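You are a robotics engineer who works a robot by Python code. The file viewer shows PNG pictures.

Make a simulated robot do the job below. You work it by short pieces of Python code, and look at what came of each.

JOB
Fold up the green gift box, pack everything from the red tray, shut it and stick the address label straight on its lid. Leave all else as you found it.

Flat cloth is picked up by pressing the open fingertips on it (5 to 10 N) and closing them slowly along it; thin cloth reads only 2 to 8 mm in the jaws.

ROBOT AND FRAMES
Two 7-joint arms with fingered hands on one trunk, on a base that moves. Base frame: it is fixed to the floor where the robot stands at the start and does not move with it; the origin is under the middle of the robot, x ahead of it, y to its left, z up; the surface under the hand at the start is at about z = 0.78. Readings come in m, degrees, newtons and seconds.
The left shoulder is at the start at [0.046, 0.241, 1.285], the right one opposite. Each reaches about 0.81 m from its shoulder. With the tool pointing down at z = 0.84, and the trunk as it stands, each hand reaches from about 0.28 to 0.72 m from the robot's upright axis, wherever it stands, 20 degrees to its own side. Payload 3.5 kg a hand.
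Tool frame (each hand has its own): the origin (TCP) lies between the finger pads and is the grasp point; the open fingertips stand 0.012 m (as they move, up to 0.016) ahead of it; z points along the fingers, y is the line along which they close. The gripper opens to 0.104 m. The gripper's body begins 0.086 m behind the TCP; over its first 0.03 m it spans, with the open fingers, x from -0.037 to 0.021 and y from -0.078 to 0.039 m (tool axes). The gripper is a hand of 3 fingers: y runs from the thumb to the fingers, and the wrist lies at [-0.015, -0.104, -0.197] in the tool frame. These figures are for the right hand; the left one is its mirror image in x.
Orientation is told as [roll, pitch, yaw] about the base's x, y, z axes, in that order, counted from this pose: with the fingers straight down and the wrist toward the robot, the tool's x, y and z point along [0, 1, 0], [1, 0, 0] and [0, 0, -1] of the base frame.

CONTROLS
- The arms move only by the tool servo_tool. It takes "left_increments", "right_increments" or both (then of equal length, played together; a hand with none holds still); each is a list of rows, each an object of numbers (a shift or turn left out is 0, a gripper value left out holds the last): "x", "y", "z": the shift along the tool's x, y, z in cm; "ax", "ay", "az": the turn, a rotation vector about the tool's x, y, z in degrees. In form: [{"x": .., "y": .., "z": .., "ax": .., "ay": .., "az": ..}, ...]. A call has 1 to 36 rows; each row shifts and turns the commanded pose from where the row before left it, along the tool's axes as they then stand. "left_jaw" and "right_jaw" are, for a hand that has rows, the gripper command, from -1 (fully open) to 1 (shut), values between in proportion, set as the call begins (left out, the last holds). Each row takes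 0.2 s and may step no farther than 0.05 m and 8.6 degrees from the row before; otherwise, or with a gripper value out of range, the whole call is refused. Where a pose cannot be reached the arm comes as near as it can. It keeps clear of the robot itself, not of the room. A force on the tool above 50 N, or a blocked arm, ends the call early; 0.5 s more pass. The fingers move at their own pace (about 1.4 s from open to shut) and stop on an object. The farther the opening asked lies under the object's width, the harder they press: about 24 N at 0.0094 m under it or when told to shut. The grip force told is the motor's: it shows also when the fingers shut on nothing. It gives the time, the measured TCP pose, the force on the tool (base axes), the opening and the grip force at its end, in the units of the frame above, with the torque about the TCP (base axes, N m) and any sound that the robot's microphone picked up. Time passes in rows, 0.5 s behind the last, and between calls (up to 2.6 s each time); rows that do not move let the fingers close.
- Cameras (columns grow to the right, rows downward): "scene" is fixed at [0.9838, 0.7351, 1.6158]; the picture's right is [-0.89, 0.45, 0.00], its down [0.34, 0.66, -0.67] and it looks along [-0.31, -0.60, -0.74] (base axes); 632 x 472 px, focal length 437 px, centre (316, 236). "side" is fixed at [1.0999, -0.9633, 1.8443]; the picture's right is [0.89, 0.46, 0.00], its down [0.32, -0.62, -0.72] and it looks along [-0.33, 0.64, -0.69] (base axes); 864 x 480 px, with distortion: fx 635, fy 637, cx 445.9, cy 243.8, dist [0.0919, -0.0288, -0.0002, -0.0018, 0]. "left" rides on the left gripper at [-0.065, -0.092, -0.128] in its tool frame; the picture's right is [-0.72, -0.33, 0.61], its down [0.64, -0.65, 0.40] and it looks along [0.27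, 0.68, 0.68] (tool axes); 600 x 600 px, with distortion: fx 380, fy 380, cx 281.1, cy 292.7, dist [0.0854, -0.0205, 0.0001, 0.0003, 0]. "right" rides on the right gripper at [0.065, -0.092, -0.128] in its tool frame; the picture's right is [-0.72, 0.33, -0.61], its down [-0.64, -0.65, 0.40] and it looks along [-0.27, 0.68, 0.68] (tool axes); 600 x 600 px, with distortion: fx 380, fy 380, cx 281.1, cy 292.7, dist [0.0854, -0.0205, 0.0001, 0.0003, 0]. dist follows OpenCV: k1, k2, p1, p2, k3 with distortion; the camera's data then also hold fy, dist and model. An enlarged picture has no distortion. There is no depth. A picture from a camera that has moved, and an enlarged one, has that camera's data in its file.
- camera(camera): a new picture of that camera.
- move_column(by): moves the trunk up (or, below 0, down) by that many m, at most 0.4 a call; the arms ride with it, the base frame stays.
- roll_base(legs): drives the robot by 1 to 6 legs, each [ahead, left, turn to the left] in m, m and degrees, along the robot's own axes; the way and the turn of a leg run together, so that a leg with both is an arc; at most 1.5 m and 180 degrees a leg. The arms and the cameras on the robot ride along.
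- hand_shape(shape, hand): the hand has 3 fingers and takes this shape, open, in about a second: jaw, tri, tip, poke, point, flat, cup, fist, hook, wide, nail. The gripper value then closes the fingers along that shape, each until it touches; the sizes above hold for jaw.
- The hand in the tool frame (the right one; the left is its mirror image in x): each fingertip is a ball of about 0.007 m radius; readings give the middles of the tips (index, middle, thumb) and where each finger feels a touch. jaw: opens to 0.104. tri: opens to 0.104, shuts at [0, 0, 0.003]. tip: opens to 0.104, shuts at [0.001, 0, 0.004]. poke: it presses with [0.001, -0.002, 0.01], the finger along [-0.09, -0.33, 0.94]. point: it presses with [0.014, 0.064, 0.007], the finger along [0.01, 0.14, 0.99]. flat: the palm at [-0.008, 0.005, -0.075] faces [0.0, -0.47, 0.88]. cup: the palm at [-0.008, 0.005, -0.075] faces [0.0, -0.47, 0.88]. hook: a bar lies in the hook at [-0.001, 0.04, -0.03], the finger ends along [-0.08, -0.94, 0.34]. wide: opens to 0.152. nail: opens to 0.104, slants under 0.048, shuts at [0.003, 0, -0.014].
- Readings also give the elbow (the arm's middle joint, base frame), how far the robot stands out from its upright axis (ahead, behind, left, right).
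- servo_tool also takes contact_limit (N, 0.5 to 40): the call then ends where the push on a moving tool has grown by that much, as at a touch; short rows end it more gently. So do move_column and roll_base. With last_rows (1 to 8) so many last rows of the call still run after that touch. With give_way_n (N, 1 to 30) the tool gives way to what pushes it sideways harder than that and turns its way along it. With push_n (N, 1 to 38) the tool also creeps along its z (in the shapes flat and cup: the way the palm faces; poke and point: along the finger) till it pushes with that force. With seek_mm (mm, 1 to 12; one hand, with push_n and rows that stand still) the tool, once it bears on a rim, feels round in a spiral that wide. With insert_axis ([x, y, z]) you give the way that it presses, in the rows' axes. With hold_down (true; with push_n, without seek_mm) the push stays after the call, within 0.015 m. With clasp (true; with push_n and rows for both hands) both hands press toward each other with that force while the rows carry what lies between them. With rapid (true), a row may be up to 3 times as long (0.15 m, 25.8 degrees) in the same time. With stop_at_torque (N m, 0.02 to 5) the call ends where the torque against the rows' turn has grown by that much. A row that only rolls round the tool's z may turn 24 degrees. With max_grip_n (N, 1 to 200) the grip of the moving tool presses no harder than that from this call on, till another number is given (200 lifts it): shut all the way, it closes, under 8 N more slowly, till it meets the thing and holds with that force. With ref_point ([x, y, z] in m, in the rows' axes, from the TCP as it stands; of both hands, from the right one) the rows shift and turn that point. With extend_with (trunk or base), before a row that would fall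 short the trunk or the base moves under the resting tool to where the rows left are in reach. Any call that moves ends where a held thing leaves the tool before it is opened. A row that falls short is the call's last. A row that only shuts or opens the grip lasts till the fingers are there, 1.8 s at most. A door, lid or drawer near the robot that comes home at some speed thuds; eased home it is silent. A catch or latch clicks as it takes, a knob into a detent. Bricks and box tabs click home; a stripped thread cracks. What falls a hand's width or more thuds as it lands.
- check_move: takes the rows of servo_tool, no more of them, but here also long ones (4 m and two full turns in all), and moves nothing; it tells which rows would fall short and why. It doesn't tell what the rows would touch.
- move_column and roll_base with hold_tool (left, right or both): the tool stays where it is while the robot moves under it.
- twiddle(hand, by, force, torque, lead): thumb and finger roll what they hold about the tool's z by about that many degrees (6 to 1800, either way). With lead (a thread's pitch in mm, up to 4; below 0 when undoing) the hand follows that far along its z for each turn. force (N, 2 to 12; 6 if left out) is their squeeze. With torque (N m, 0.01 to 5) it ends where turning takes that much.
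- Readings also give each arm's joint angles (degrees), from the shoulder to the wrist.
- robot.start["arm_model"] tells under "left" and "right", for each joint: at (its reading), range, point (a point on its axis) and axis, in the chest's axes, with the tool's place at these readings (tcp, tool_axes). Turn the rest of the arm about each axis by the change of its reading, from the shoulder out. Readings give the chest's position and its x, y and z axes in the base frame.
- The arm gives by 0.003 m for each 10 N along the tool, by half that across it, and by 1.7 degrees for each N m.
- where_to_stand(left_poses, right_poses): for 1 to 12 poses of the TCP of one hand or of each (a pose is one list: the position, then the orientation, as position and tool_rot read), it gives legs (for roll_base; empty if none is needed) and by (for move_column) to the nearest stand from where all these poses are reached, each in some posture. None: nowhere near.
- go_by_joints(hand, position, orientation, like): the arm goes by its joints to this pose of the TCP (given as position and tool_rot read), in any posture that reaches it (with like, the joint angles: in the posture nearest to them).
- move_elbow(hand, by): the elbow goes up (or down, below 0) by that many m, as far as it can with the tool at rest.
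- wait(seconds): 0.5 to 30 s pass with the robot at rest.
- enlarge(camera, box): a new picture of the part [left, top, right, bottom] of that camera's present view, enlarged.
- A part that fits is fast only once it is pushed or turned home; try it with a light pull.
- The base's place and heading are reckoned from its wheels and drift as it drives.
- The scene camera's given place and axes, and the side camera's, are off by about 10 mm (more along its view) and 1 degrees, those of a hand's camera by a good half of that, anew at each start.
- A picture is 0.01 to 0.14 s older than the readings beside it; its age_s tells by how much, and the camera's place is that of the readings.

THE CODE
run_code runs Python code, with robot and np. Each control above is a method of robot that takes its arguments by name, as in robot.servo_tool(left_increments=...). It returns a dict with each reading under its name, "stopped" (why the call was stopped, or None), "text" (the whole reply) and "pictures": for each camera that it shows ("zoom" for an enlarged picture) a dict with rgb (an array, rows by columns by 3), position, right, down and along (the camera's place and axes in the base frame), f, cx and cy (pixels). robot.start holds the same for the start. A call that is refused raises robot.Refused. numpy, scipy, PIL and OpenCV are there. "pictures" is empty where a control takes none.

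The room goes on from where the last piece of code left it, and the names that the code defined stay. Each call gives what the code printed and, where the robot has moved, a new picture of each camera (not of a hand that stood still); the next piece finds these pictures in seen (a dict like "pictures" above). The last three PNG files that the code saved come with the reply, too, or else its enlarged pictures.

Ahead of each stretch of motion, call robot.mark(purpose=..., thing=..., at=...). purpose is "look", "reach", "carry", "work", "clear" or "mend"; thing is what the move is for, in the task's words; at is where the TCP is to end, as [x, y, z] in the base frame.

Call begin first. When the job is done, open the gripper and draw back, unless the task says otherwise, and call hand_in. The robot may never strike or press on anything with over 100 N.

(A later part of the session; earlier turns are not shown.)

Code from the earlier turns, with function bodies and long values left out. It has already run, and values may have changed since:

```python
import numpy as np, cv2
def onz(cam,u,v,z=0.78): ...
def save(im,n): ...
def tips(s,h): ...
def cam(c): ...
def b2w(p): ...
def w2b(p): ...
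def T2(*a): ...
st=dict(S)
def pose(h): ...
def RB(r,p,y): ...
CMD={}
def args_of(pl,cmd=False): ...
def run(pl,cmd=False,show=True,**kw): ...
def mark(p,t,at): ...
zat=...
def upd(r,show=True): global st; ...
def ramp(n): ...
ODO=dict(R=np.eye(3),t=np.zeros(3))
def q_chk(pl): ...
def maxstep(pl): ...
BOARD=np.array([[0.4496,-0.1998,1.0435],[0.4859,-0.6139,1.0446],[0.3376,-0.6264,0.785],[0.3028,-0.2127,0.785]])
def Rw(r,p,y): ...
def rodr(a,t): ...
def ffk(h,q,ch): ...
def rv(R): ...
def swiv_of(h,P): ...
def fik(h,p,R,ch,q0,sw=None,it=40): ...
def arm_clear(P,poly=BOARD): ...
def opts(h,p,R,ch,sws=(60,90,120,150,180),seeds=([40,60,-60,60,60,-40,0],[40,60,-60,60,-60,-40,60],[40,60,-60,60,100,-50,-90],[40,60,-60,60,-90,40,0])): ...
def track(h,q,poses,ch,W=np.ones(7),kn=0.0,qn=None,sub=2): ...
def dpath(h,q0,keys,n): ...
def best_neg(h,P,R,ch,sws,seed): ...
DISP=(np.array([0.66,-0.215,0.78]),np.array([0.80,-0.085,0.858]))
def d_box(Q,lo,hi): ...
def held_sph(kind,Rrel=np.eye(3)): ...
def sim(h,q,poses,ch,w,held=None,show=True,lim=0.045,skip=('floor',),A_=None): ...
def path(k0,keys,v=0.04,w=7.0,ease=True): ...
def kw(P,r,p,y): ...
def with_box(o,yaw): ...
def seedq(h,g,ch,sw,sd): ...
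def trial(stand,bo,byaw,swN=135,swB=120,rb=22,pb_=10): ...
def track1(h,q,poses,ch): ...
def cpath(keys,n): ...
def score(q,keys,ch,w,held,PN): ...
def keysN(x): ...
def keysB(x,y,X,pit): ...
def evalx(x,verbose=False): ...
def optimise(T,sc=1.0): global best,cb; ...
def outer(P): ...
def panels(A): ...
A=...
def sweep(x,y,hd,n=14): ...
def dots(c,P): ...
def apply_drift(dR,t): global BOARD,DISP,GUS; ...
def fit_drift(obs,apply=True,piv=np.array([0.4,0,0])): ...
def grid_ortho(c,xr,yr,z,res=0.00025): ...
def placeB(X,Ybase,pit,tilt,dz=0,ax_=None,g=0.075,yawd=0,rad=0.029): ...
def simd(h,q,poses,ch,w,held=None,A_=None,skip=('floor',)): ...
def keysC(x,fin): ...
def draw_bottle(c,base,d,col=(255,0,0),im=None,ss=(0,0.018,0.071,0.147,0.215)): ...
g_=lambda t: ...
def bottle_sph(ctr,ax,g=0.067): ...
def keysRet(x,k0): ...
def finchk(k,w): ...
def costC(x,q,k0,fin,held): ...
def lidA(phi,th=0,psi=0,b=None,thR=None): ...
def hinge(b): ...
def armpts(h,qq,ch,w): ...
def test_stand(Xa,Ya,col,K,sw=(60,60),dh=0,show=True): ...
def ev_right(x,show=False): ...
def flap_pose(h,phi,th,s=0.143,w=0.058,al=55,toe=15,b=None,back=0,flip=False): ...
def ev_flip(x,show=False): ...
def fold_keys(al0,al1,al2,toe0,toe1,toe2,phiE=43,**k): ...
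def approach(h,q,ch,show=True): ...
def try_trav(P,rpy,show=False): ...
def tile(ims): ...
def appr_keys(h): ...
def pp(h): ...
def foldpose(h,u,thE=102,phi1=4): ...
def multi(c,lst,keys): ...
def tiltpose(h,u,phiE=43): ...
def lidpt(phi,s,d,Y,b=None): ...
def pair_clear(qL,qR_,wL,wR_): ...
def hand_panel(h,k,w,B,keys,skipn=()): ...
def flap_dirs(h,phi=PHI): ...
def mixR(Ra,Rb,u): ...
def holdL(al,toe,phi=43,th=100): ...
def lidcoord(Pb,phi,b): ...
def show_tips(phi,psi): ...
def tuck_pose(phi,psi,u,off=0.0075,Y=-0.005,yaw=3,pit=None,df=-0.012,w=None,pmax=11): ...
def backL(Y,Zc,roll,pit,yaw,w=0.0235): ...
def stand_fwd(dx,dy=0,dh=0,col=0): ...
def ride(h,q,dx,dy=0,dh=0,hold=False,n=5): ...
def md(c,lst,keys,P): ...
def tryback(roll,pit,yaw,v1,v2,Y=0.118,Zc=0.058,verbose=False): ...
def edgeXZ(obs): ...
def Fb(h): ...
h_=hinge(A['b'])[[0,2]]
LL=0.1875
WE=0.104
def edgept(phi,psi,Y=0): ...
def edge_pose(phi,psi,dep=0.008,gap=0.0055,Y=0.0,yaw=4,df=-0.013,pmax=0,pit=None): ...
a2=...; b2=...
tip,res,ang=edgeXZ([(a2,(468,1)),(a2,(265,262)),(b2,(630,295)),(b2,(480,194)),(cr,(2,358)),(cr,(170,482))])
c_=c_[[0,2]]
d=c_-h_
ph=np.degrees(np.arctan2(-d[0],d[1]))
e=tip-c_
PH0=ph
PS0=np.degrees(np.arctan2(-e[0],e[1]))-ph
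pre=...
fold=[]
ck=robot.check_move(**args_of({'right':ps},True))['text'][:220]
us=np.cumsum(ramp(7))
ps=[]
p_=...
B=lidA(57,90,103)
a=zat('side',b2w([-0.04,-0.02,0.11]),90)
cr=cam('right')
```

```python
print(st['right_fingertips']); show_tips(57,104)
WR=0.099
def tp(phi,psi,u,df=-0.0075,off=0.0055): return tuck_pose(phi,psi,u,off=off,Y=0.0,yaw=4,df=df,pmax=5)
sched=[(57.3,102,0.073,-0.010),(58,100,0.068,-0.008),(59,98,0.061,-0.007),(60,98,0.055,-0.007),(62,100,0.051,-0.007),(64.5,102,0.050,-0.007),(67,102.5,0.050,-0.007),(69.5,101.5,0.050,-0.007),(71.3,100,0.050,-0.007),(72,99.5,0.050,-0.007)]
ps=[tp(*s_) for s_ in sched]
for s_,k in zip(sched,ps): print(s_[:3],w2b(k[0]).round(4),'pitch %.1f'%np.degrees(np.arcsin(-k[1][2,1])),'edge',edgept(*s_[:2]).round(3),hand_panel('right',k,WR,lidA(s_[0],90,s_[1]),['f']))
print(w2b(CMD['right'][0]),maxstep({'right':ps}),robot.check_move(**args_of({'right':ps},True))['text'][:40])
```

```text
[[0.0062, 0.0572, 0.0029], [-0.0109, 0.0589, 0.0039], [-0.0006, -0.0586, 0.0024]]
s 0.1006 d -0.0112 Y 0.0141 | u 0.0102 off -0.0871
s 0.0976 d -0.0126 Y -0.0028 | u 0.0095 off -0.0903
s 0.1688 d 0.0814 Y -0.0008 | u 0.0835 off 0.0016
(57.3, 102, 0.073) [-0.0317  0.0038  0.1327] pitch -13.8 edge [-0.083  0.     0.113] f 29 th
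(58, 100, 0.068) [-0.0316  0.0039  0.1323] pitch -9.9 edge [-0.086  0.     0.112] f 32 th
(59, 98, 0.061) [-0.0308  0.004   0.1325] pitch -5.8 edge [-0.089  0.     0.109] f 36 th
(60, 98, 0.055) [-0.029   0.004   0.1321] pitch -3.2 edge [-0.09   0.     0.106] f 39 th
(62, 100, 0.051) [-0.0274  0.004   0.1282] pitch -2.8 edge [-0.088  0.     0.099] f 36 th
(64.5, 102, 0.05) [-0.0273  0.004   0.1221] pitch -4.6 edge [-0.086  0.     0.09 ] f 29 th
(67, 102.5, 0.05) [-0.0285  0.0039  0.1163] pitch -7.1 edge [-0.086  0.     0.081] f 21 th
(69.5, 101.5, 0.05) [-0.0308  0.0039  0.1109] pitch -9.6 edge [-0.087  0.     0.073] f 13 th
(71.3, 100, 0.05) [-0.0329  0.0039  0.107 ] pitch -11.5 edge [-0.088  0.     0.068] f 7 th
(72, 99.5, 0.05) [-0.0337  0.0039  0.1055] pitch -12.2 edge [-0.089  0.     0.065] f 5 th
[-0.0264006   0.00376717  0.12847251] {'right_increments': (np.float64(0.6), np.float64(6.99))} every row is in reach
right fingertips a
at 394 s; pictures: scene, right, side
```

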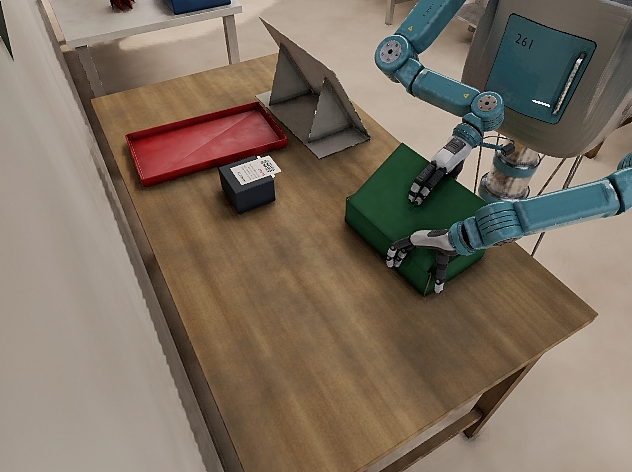

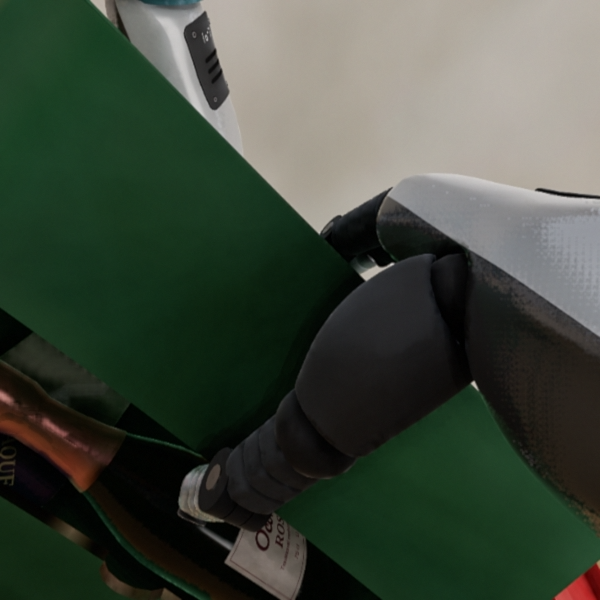

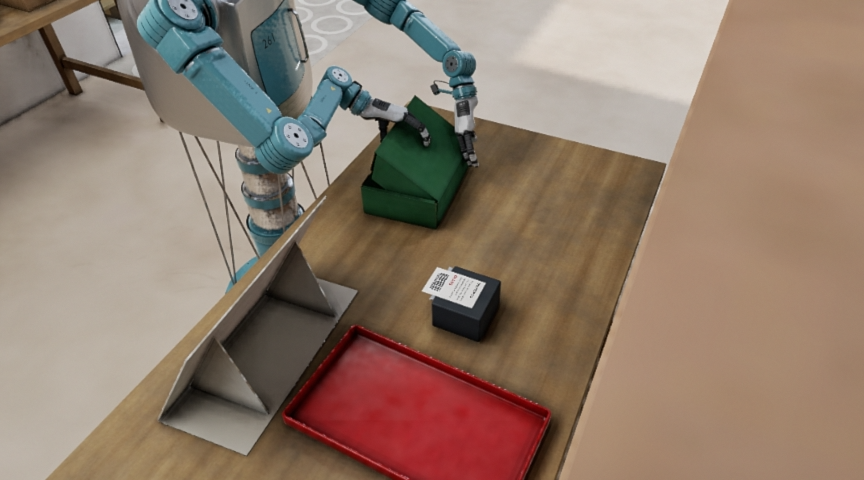

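```python
print(st['text'][:2500])
cs=zat('scene',b2w([-0.02,0,0.11]),70); cd=zat('side',b2w([-0.02,0,0.11]),100); cr=cam('right'); cl=cam('left')
from PIL import Image
def g(c): return np.clip((c['rgb']/255.)**0.7*255,0,255).astype('uint8')
Image.fromarray(g(cs)).save('a.png'); Image.fromarray(g(cd)).save('b.png'); Image.fromarray(np.hstack([g(cr),g(cl)])).save('c.png')
```

```text
t: 0.0
left_position: [0.3887, 0.2013, 1.068]
left_tool_rot: [0.0, 0.0, 0.0]
left_contact_force: [-0.4, -0.1, -0.5]
left_wrist_torque: [0.02, -0.02, -0.01]
left_grip_width: 0.1037
left_gripper_force: 0.1
left_shape: jaw
left_fingertips: [[-0.0059, 0.0581, 0.003], [0.0103, 0.0591, 0.0047], [0.0003, -0.0592, 0.0023]]
left_joint angles: [34.3, 35.4, -26.7, 142.7, 30.6, -115.0, 48.9]
left_elbow: [0.1948, 0.404, 1.0796]
right_position: [0.4126, -0.1888, 1.0409]
right_tool_rot: [-0.1, 0.0, 0.0]
right_contact_force: [0.5, -0.2, 0.5]
right_wrist_torque: [-0.02, -0.04, 0.01]
right_grip_width: 0.1036
right_gripper_force: 0.0
right_shape: jaw
right_fingertips: [[0.007, 0.0579, 0.0026], [-0.0107, 0.0589, 0.0038], [-0.0003, -0.0588, 0.0016]]
right_joint angles: [19.6, -7.8, -4.8, 136.6, -9.9, -115.2, -2.6]
right_elbow: [0.152, -0.1966, 1.0046]
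trunk travel left (down, up): [-0.381, 0.373]
robot x, y, heading: [0.0006, 0.0013, -0.1]
stands out: [0.488, 0.24, 0.478, 0.3]
chest position: [0.0255, -0.0001, 1.2875]
chest axes: [[0.9974, 0.0, -0.0719], [0.0, 1.0, 0.0], [0.0719, 0.0, 0.9974]]
at 396 s; pictures: a.png, b.png, c.png
```

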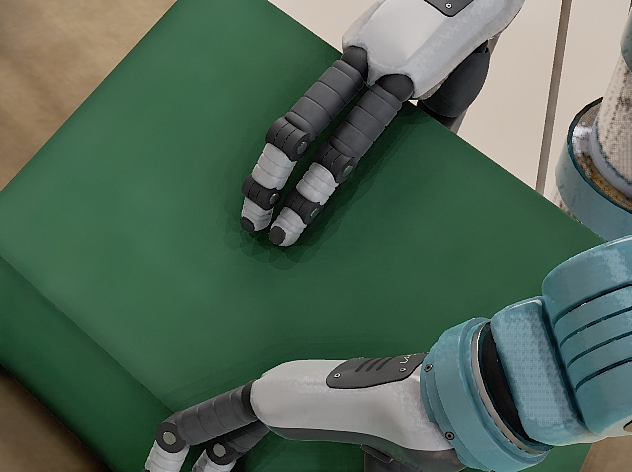

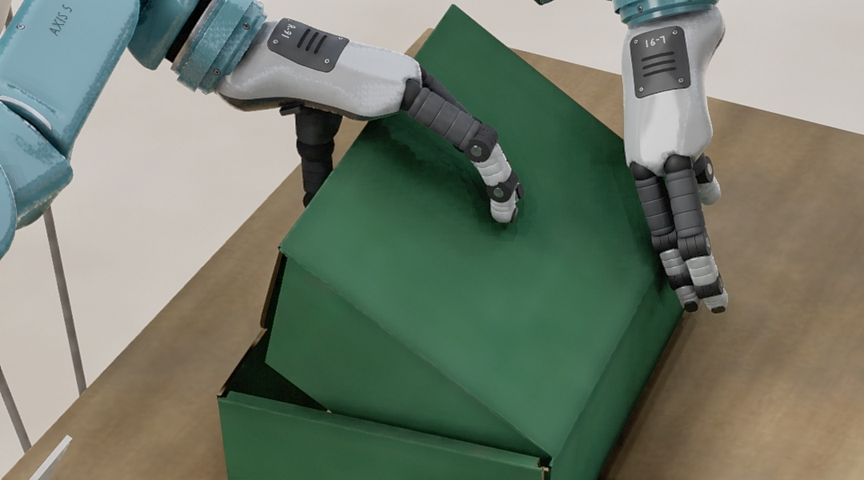

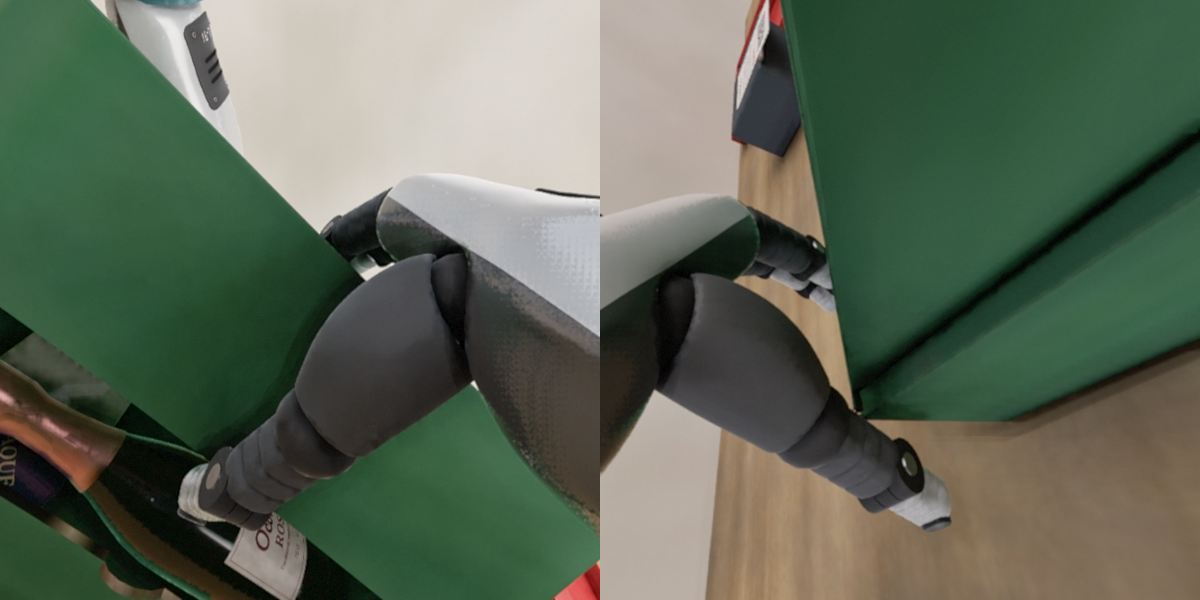

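```python
r=upd(robot.wait(seconds=0.5))
print(Fb('right'),Fb('left')); print(w2b(tips(st,'right')).round(4)); print(st['right_fingertips'], st['right_grip_width'])
show_tips(57,104)
cd=zat('side',b2w([-0.04,0,0.11]),100); cr=cam('right')
ks=['lid','tuck','front','fr','F']
print(list(panels(A).keys()))
save(md(cd,[(lidA(57,90,104),(255,255,0))],None,tips(st,'right')),'a.png')
save(md(cr,[(lidA(57,90,104),(255,255,0))],None,tips(st,'right')),'b.png')
```

```text
t 398.7 stopped: None
  left [0.5279, 0.3111, 0.8448] box [0.1136 0.1168 0.0605] [17.9, -0.4, -68.1] F [4.3, -0.7, 3.4] w 0.0956 g 0.1 q [56.9, 21.6, -70.6, 57.7, 84.2, -40.0, -67.7]
  right [0.403, 0.1794, 0.9117] box [-0.0281  0.0033  0.1274] [0.4, -21.0, 12.0] F [-2.0, -0.1, -0.4] w 0.091 g 0.1 q [48.3, 15.0, -91.8, 108.1, -14.2, -94.2, 91.8]
   left_mean force [4.14, -0.34, 3.07]
   left_touch [[-0.0127, 0.0436, -0.0239], None, None]
   right_mean force [-2.02, -0.7, 0.03]
   right_touch [None, None, [0.0, -0.0502, -0.0055]]
[-2.   0.2 -0.4] [ 4.2 -1.3  3.4]
[[ 0.0257  0.0134  0.1452]
 [ 0.029  -0.0035  0.1448]
 [-0.0806 -0.0006  0.1065]]
[[0.0062, 0.0572, 0.0029], [-0.0109, 0.0589, 0.0039], [0.0, -0.0566, 0.0007]] 0.091
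s 0.0989 d -0.0119 Y 0.0134 | u 0.0099 off -0.0888
s 0.0960 d -0.0133 Y -0.0035 | u 0.0092 off -0.0920
s 0.1669 d 0.0785 Y -0.0006 | u 0.0811 off -0.0010
['floor', 'f', 'b', 'lid', 'tuck', 'feL', 'beL', 'oL', 'iL', 'dL', 'slotL-1', 'slotL1', 'feR', 'beR', 'oR', 'iR', 'dR', 'slotR-1', 'slotR1', 'slotOUT']
at 399 s; pictures: scene, side, a.png, b.png
```

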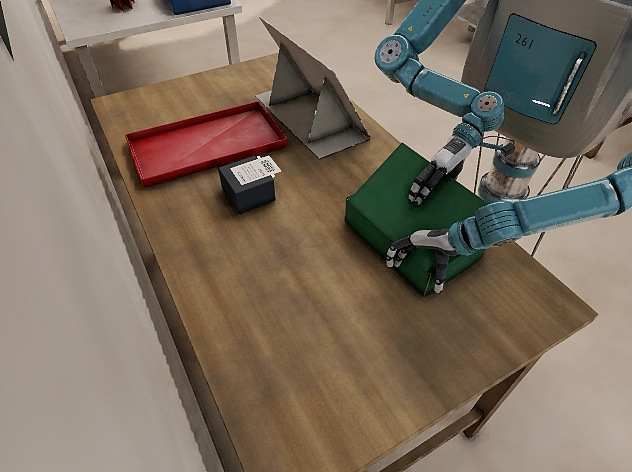

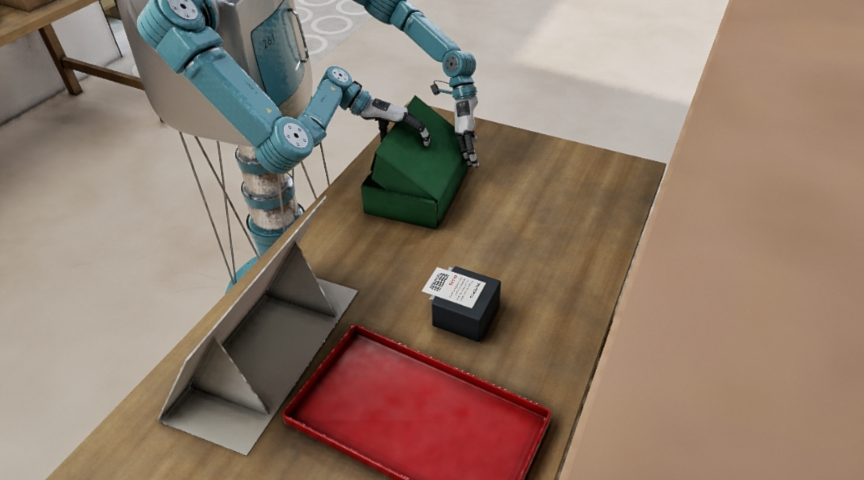

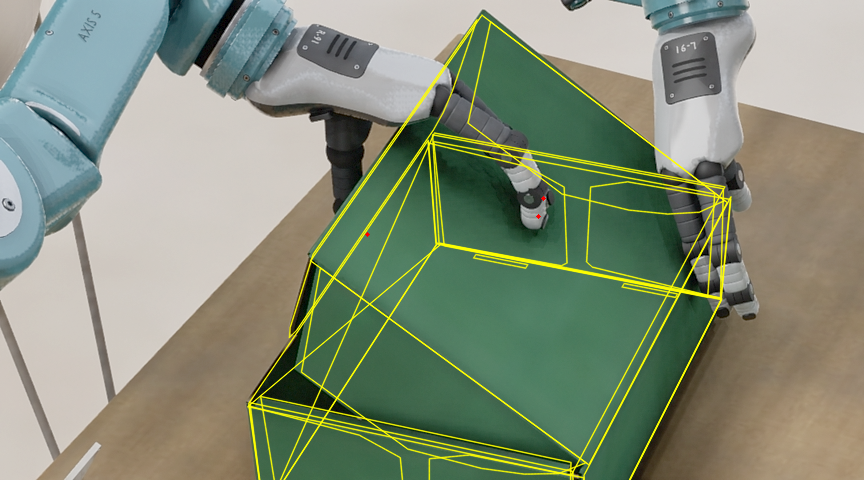

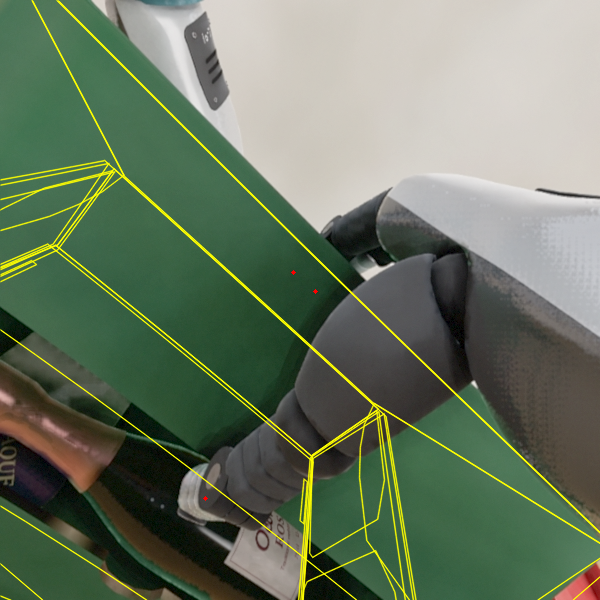

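```python
k=pose('right'); Tt=w2b(k[0]+k[1]@np.array(st['right_touch'][2])); print('touch',Tt)
from scipy.optimize import least_squares
def edg(phi,psi,u=0.075):
    t=np.radians(psi); return lidpt(phi,LL+u*np.cos(t),u*np.sin(t),0)
s=least_squares(lambda x:(edg(*x)-Tt)[[0,2]],[57,104]); print(s.x)
print(w2b(CMD['right'][0]), w2b(k[0]))
save(md(cr,[(lidA(*[s.x[0],90,s.x[1]]),(255,255,0))],['tuck'],tips(st,'right')),'b.png')
save(md(cd,[(lidA(*[s.x[0],90,s.x[1]]),(255,255,0))],['tuck','lid','f'],tips(st,'right')),'a.png')
```

```text
touch [-0.07680487 -0.00033174  0.1145445 ]
[ 56.1400852  105.75903116]
[-0.0264006   0.00376717  0.12847251] [-0.02810097  0.00326765  0.1274    ]
at 399 s; pictures: b.png, a.png
```

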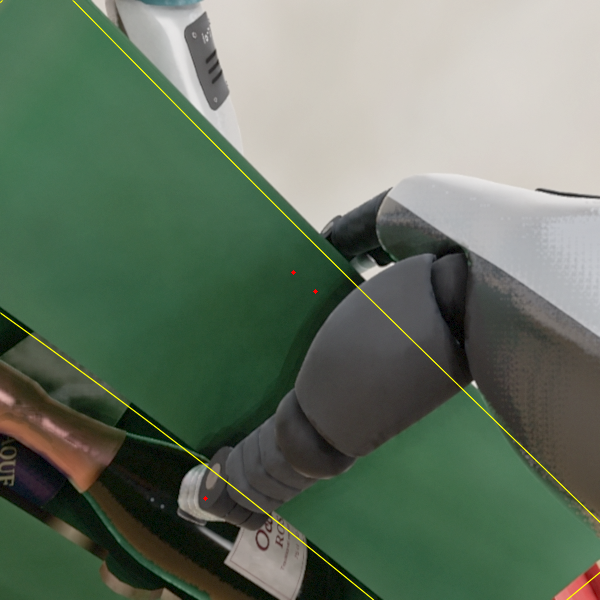

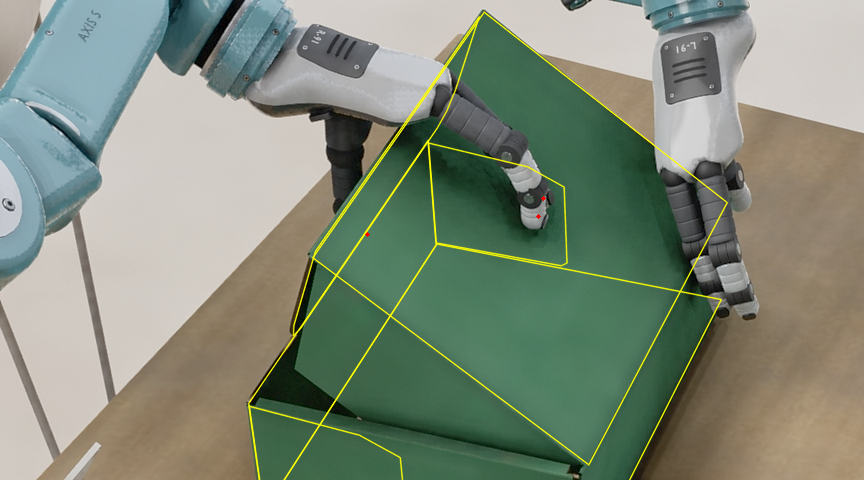

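```python
ps=[tp(*s_) for s_ in sched]
print(q_chk({'right':ps}))
mark('work','lid of the green gift box',ps[-1][0])
r=run({'right':ps},cmd=True)
print(Fb('right'),Fb('left')); show_tips(72,99.5)
cd=zat('side',b2w([-0.06,0,0.09]),80); cr=cam('right')
save(md(cd,[(lidA(72,90,99.5),(255,255,0))],['tuck'],tips(st,'right')),'a.png')
save(md(cr,[(lidA(72,90,99.5),(255,255,0))],['tuck'],tips(st,'right')),'b.png')
```

```text
every row is in reach
t 403.2 stopped: None
  left [0.528, 0.3112, 0.8449] box [0.1137 0.1168 0.0606] [17.9, -0.4, -68.1] F [5.6, -1.2, 3.1] w 0.0959 g 0.1 q [56.9, 21.7, -70.7, 57.9, 84.1, -40.1, -67.5]
  right [0.3941, 0.1803, 0.89] box [-0.0368  0.0054  0.1057] [0.5, -11.8, 11.9] F [-2.3, -0.5, 2.4] w 0.0922 g 0.1 q [47.1, 14.8, -87.7, 106.1, -5.1, -91.8, 89.0]
   left_touch [[-0.0129, 0.0427, -0.0238], None, None]
   right_touch [[0.0068, 0.0563, 0.0079], [-0.0103, 0.0574, 0.0092], [-0.0002, -0.0525, 0.0031]]
   right joints allow a turn about the tool's z of [50.0, -100.0]
[-2.3 -0.2  2.4] [ 5.4 -2.   3.1]
s 0.0881 d -0.0070 Y 0.0168 | u 0.0095 off -0.0992
s 0.0851 d -0.0070 Y -0.0013 | u 0.0099 off -0.1021
s 0.1898 d 0.0493 Y 0.0008 | u 0.0483 off 0.0104
at 403 s; pictures: scene, right, side, a.png, b.png
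```

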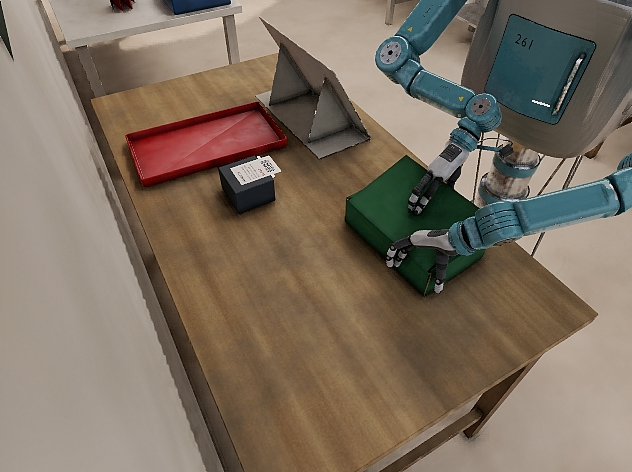

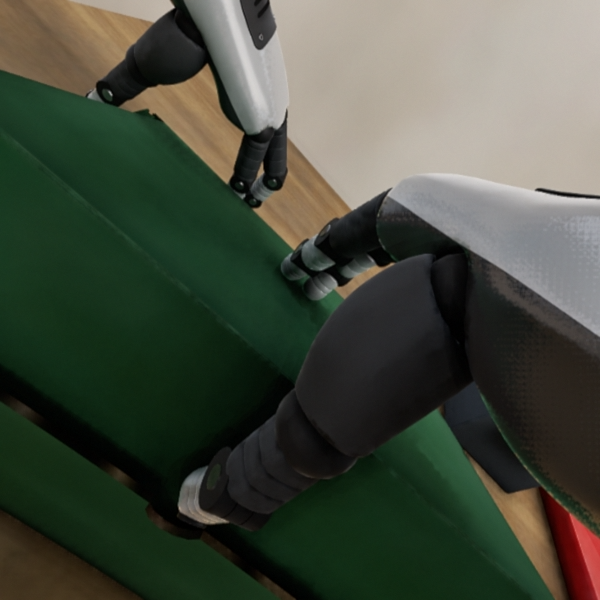

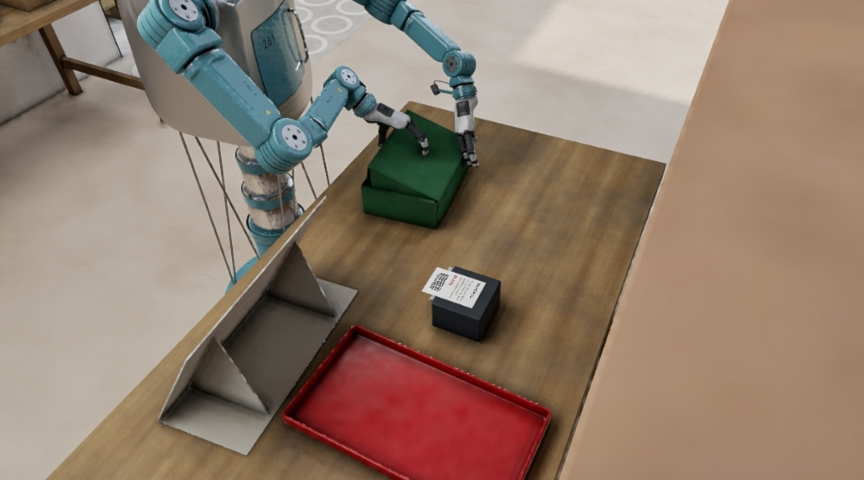

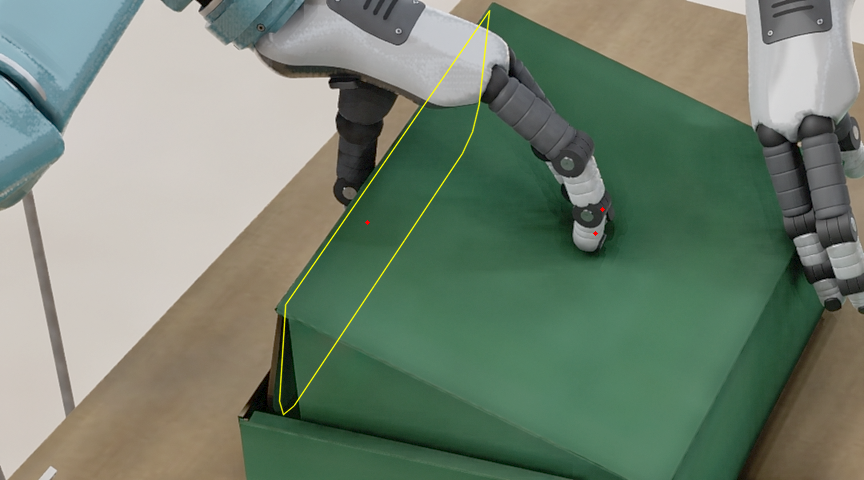

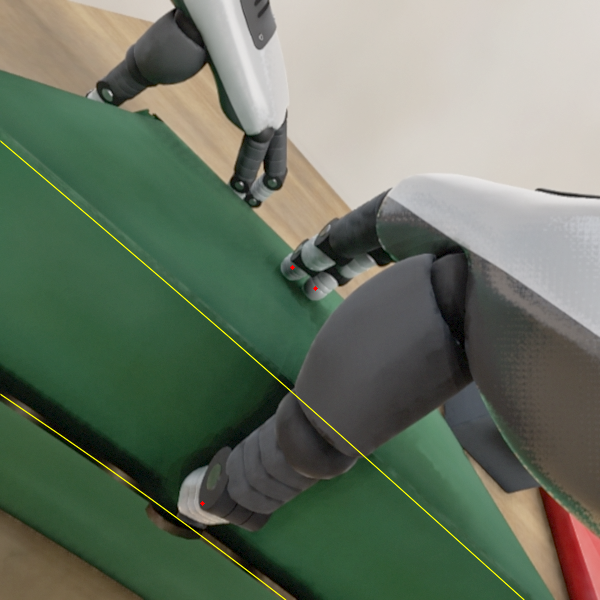

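```python
FT=np.array([-0.002,0.058,0.0035])
k0=CMD['right']; s0,d0,Y0=lidcoord(w2b(k0[0]+k0[1]@FT),72,A['b']); print(s0,d0,Y0)
def fp(phi,pit,s=None,d=None,yaw=4):
    R=RB(0,pit,yaw); return (b2w(lidpt(phi,s0 if s is None else s,d0 if d is None else d,Y0))-R@FT,R)
sc=[(73,-8.5),(75,-4),(78,-0.5),(81.5,2),(85,3.5),(88,4),(90,4),(91,4)]
ps=[fp(*a) for a in sc]
for a,k in zip(sc,ps):
    T=w2b(k[0]+k[1]@np.array([0,-0.06,0.002])); print(a,T.round(4),lidpt(a[0],LL,0,0).round(4),hand_panel('right',k,0.104,lidA(a[0],90,92),['lid','f','tuck']))
print(q_chk({'right':ps}))
```

```text
0.08480812110889695 -0.0071470978028046 0.005876176502239938
(73, -8.5) [-0.0936 -0.0003  0.097 ] [-0.0771  0.      0.1362] lid -1 idx, f 8 th, tuck -5 th
(75, -4) [-0.0955 -0.0003  0.1035] [-0.0789  0.      0.1299] lid -2 idx, f 14 th, tuck -1 th
(78, -0.5) [-0.0971 -0.0004  0.1065] [-0.0812  0.      0.1203] lid -2 idx, f 17 th, tuck 2 th
(81.5, 2) [-0.0984 -0.0004  0.1066] [-0.0832  0.      0.1091] lid -2 idx, f 17 th, tuck 4 th
(85, 3.5) [-0.0992 -0.0003  0.1046] [-0.0846  0.      0.0977] lid -2 idx, f 15 th, tuck 5 th
(88, 4) [-0.0998 -0.0003  0.1012] [-0.0852  0.      0.0879] lid -2 idx, f 11 th, tuck 9 th
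(90, 4) [-0.1001 -0.0003  0.0982] [-0.0853  0.      0.0814] lid -2 idx, f 8 th, tuck 12 th
(91, 4) [-0.1002 -0.0003  0.0968] [-0.0853  0.      0.0781] lid -2 mid, f 7 th, tuck 14 th
every row is in reach
at 405 s; pictures: scene, side
```

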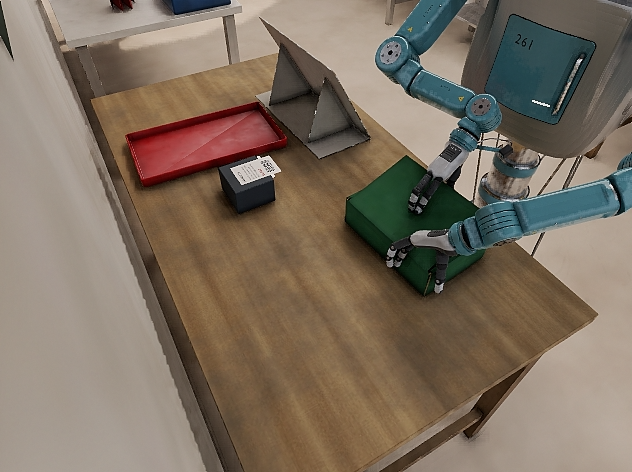

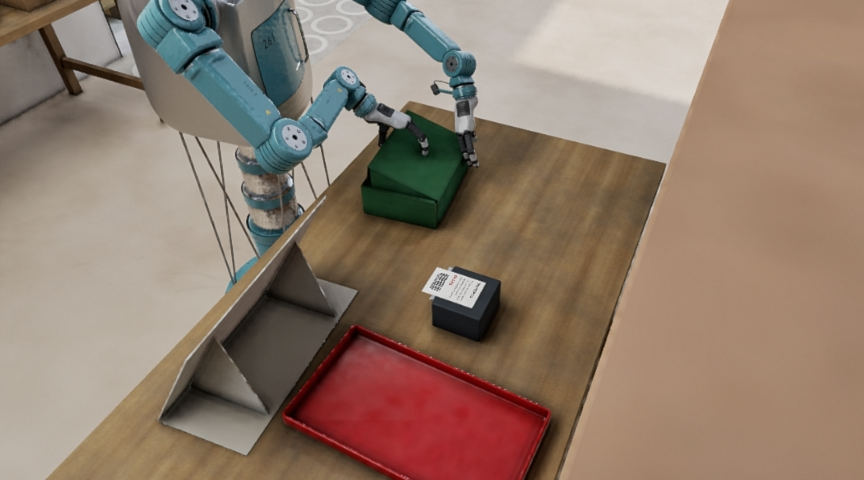

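```python
mark('work','lid of the green gift box',ps[-1][0])
r=run({'right':ps},cmd=True,contact_limit=14)
print(r.get('heard'),Fb('right'),Fb('left')); show_tips(90,90)
cd=zat('side',b2w([-0.0,0,0.06]),80); cr=cam('right'); cs=zat('scene',b2w([0,0,0.06]),85)
save(md(cd,[(lidA(90,90,92),(255,255,0))],['lid'],tips(st,'right')),'a.png')
save(g(cr),'b.png'); save(g(cs),'c.png')
```

```text
t 407.4 stopped: None
  left [0.5264, 0.3112, 0.8441] box [0.1121 0.1171 0.0598] [17.9, -0.1, -68.3] F [2.7, -0.5, 2.7] w 0.0956 g 0.0 q [56.8, 21.8, -70.7, 57.9, 84.2, -40.2, -67.7]
  right [0.3901, 0.1784, 0.8824] box [-0.041   0.004   0.0981] [0.5, 3.8, 12.1] F [1.2, 1.1, 3.3] w 0.1011 g 0.0 q [48.9, 13.9, -80.4, 101.4, 13.7, -90.1, 81.7]
   left_touch [[-0.0127, 0.0439, -0.026], None, None]
   right_touch [None, [-0.0109, 0.0635, 0.0113], None]
   right joints allow a turn about the tool's z of [110.0, -170.0]
None [1.3 0.9 3.3] [ 2.6 -0.9  2.7]
s 0.0860 d -0.0095 Y 0.0147 | u -0.0095 off -0.1015
s 0.0827 d -0.0095 Y -0.0021 | u -0.0095 off -0.1048
s 0.2022 d -0.0191 Y -0.0004 | u -0.0191 off 0.0147
at 407 s; pictures: scene, right, side, a.png, b.png, c.png
```

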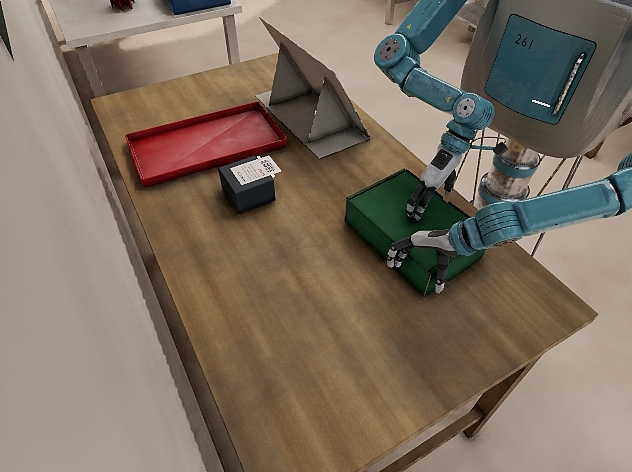

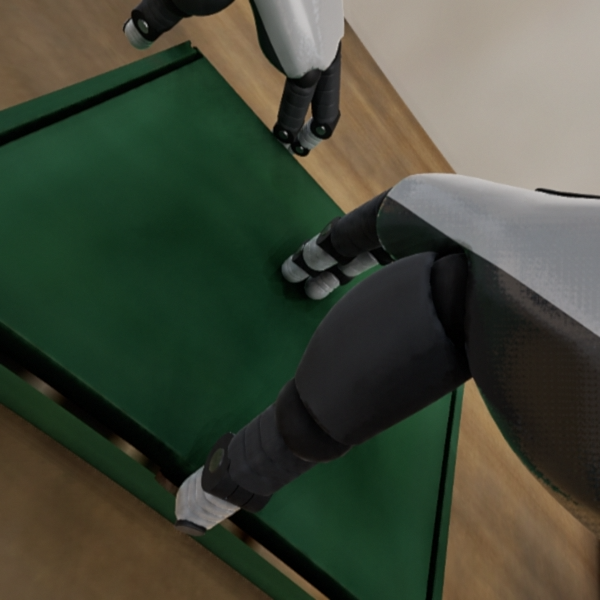

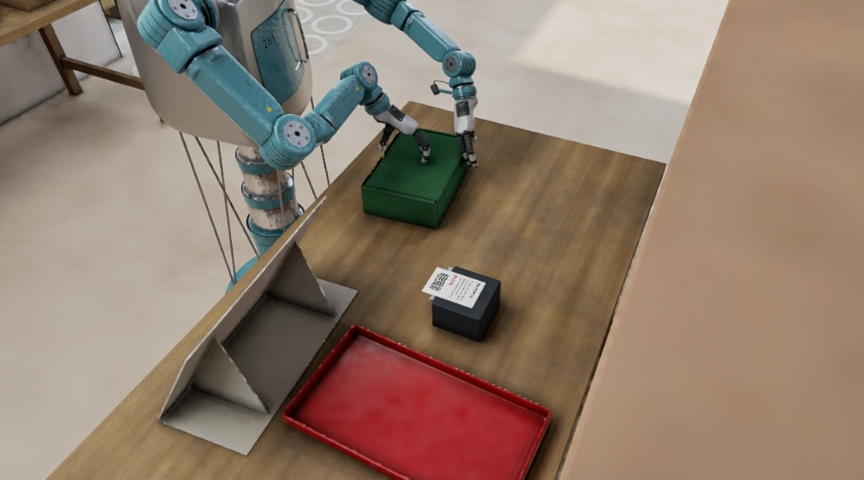

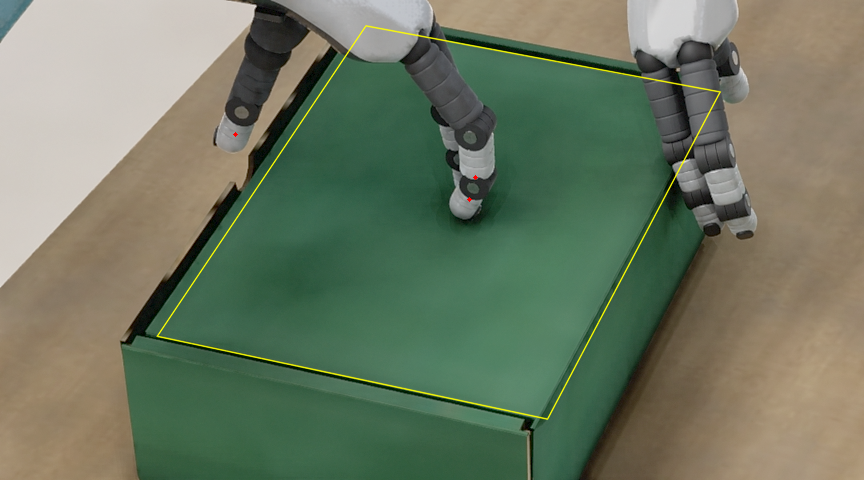

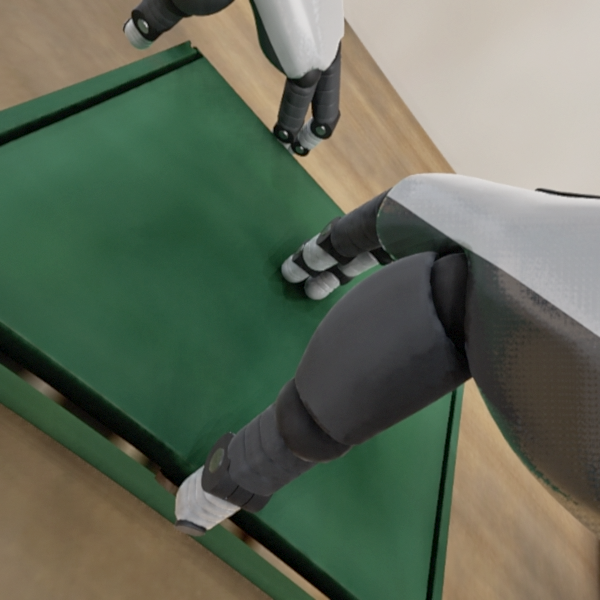

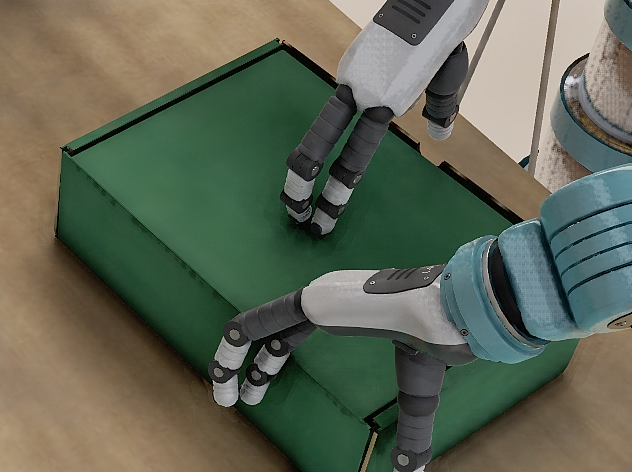

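```python
k=pose('right'); print(w2b(k[0]+k[1]@np.array(st['right_touch'][1])))
c1=zat('side',b2w([-0.08,-0.13,0.075]),25); c2=zat('scene',b2w([-0.085,-0.02,0.08]),35); c3=zat('side',b2w([0.09,-0.13,0.075]),25)
save(g(c1),'a.png'); save(g(c2),'b.png'); save(g(c3),'c.png')
```

```text
[ 0.0222198  -0.002065    0.08252197]
at 407 s; pictures: a.png, b.png, c.png
```

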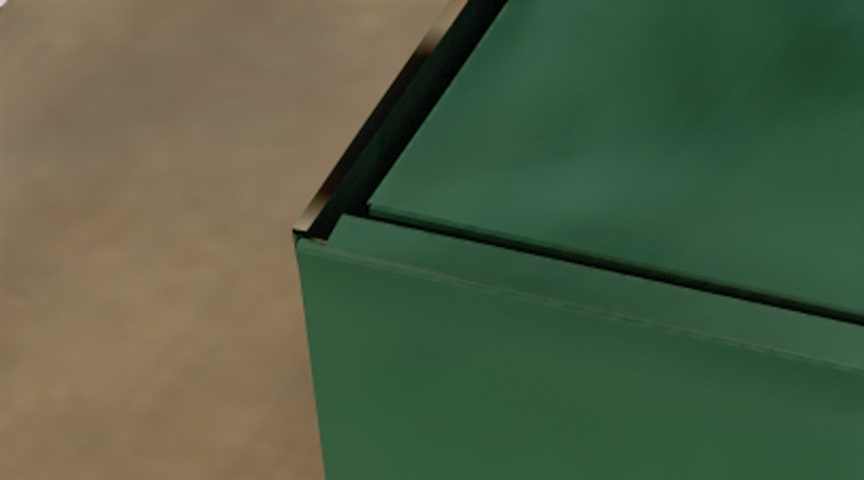

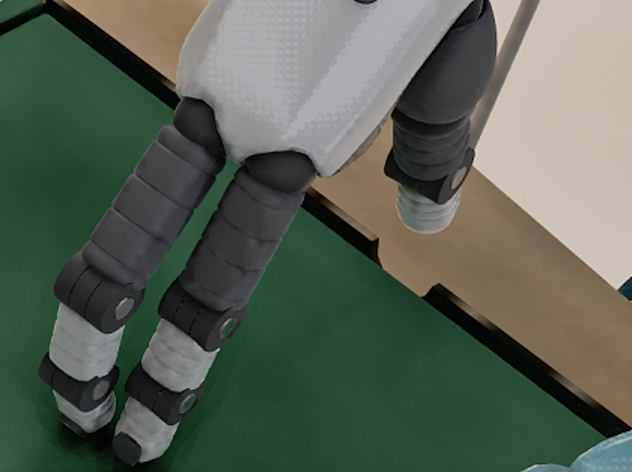

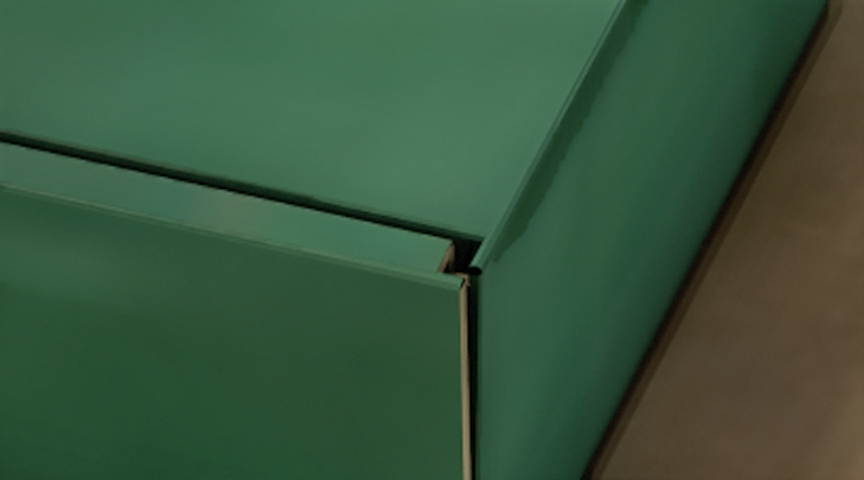

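```python
ps=[fp(a,4) for a in (92,93,94,95,96)]
mark('work','lid of the green gift box',ps[-1][0])
r=run({'right':ps},cmd=True,contact_limit=6)
print(r.get('heard'),Fb('right'),Fb('left')); show_tips(90,90)
k=pose('right'); print([w2b(k[0]+k[1]@np.array(t)) for t in st['right_touch'] if t])
c1=zat('side',b2w([-0.08,-0.13,0.075]),25); c3=zat('side',b2w([0.09,-0.13,0.075]),25)
save(g(c1),'a.png');  save(g(c3),'c.png')
```

```text
t 408.9 stopped: stopped in row 5 (right hand): the force on the tool changed by as much as was asked; the commanded pose now lies on the row's line, as far along as the tool got
  left [0.527, 0.311, 0.8447] box [0.1126 0.1168 0.0604] [17.8, -0.3, -68.1] F [3.0, -1.2, 0.7] w 0.096 g 0.0 q [56.9, 21.9, -70.7, 58.1, 84.1, -40.2, -67.3]
  right [0.391, 0.1774, 0.8812] box [-0.0403  0.0029  0.0969] [0.6, 3.4, 12.0] F [0.5, -0.7, 3.6] w 0.1015 g 0.0 q [48.6, 14.0, -80.3, 101.4, 13.2, -89.7, 81.7]
   left_touch [[-0.0137, 0.0438, -0.0247], None, None]
   right_touch [None, [-0.0115, 0.0618, 0.0123], None]
   right joints allow a turn about the tool's z of [110.0, -160.0]
   stopped in row 5 (right hand) the force on the tool changed by as much as was asked; the commanded pose now lies on the row's line, as far along as the tool got
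None [ 0.4 -0.8  3.6] [ 2.8 -1.6  0.7]
s 0.0852 d -0.0088 Y 0.0135 | u -0.0088 off -0.1023
s 0.0834 d -0.0077 Y -0.0031 | u -0.0077 off -0.1041
s 0.2015 d -0.0174 Y -0.0014 | u -0.0174 off 0.0140
[array([ 0.02136002, -0.00397693,  0.08083698])]
at 409 s; pictures: scene, side, a.png, c.png
```

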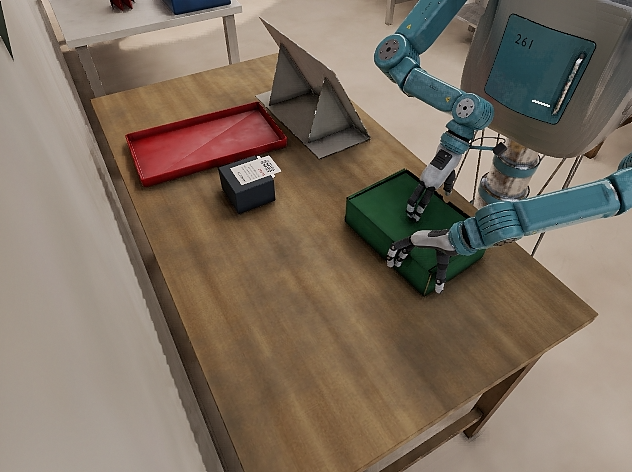

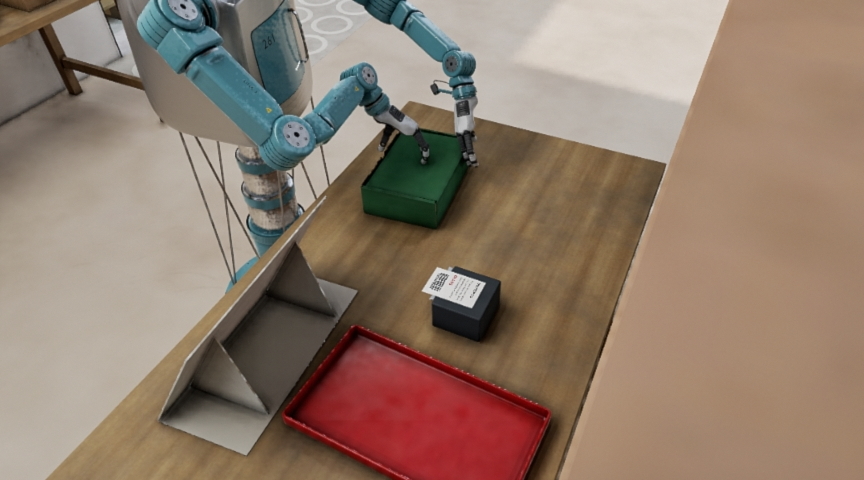

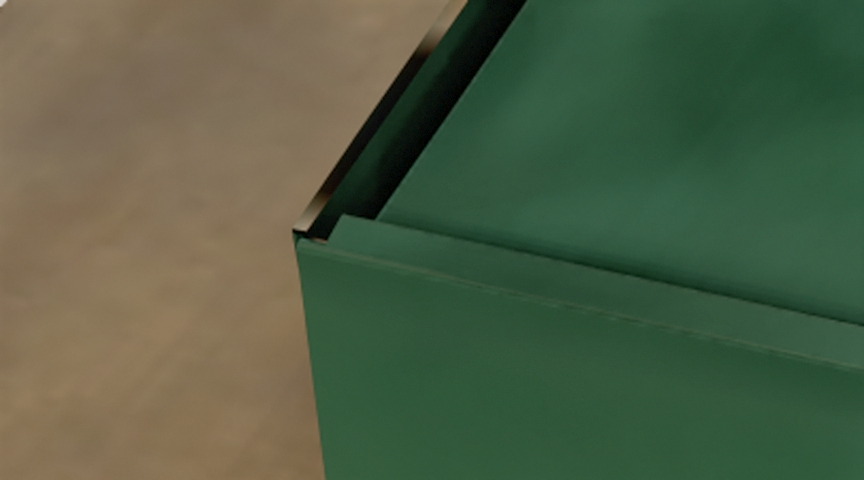

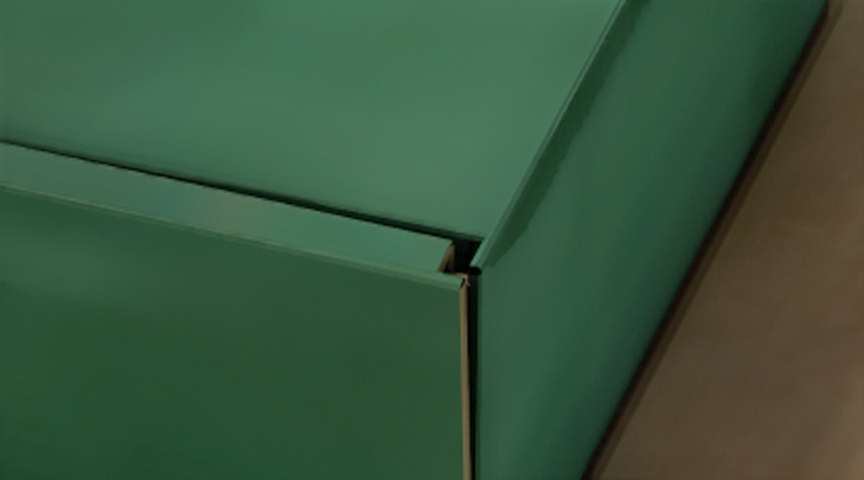

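```python
P0=robot.start['pictures']; print(P0.keys())
save(np.hstack([P0['left']['rgb'],P0['right']['rgb']]),'a.png')
print(DISP, BOARD, ODO)
Lc=ODO['R']@np.array([0.706,-0.156,0.8565])+ODO['t']; print(Lc)
c1=zat('side',Lc,50); c2=zat('scene',Lc,40)
save(g(c1),'b.png'); save(g(c2),'c.png')
import glob,os; print(sorted(glob.glob('*.png')))
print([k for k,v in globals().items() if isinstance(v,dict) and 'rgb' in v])
```

```text
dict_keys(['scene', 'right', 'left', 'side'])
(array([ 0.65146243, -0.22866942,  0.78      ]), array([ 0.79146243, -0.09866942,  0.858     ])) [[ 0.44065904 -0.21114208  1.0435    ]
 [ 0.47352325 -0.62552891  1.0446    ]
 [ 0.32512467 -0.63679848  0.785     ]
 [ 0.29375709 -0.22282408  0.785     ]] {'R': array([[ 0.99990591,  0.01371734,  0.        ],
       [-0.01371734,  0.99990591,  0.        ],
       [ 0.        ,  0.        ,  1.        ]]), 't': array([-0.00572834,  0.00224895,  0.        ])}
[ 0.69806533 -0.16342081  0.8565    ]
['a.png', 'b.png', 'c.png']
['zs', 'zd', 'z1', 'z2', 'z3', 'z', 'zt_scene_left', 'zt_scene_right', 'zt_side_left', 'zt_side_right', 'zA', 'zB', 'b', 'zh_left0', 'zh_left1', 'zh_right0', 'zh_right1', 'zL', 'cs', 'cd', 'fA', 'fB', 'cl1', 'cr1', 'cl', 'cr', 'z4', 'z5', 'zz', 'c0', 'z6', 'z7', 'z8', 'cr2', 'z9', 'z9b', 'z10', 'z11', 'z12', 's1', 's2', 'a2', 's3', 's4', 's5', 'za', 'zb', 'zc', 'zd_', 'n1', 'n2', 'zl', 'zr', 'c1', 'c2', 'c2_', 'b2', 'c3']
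at 409 s; pictures: a.png, b.png, c.png
```

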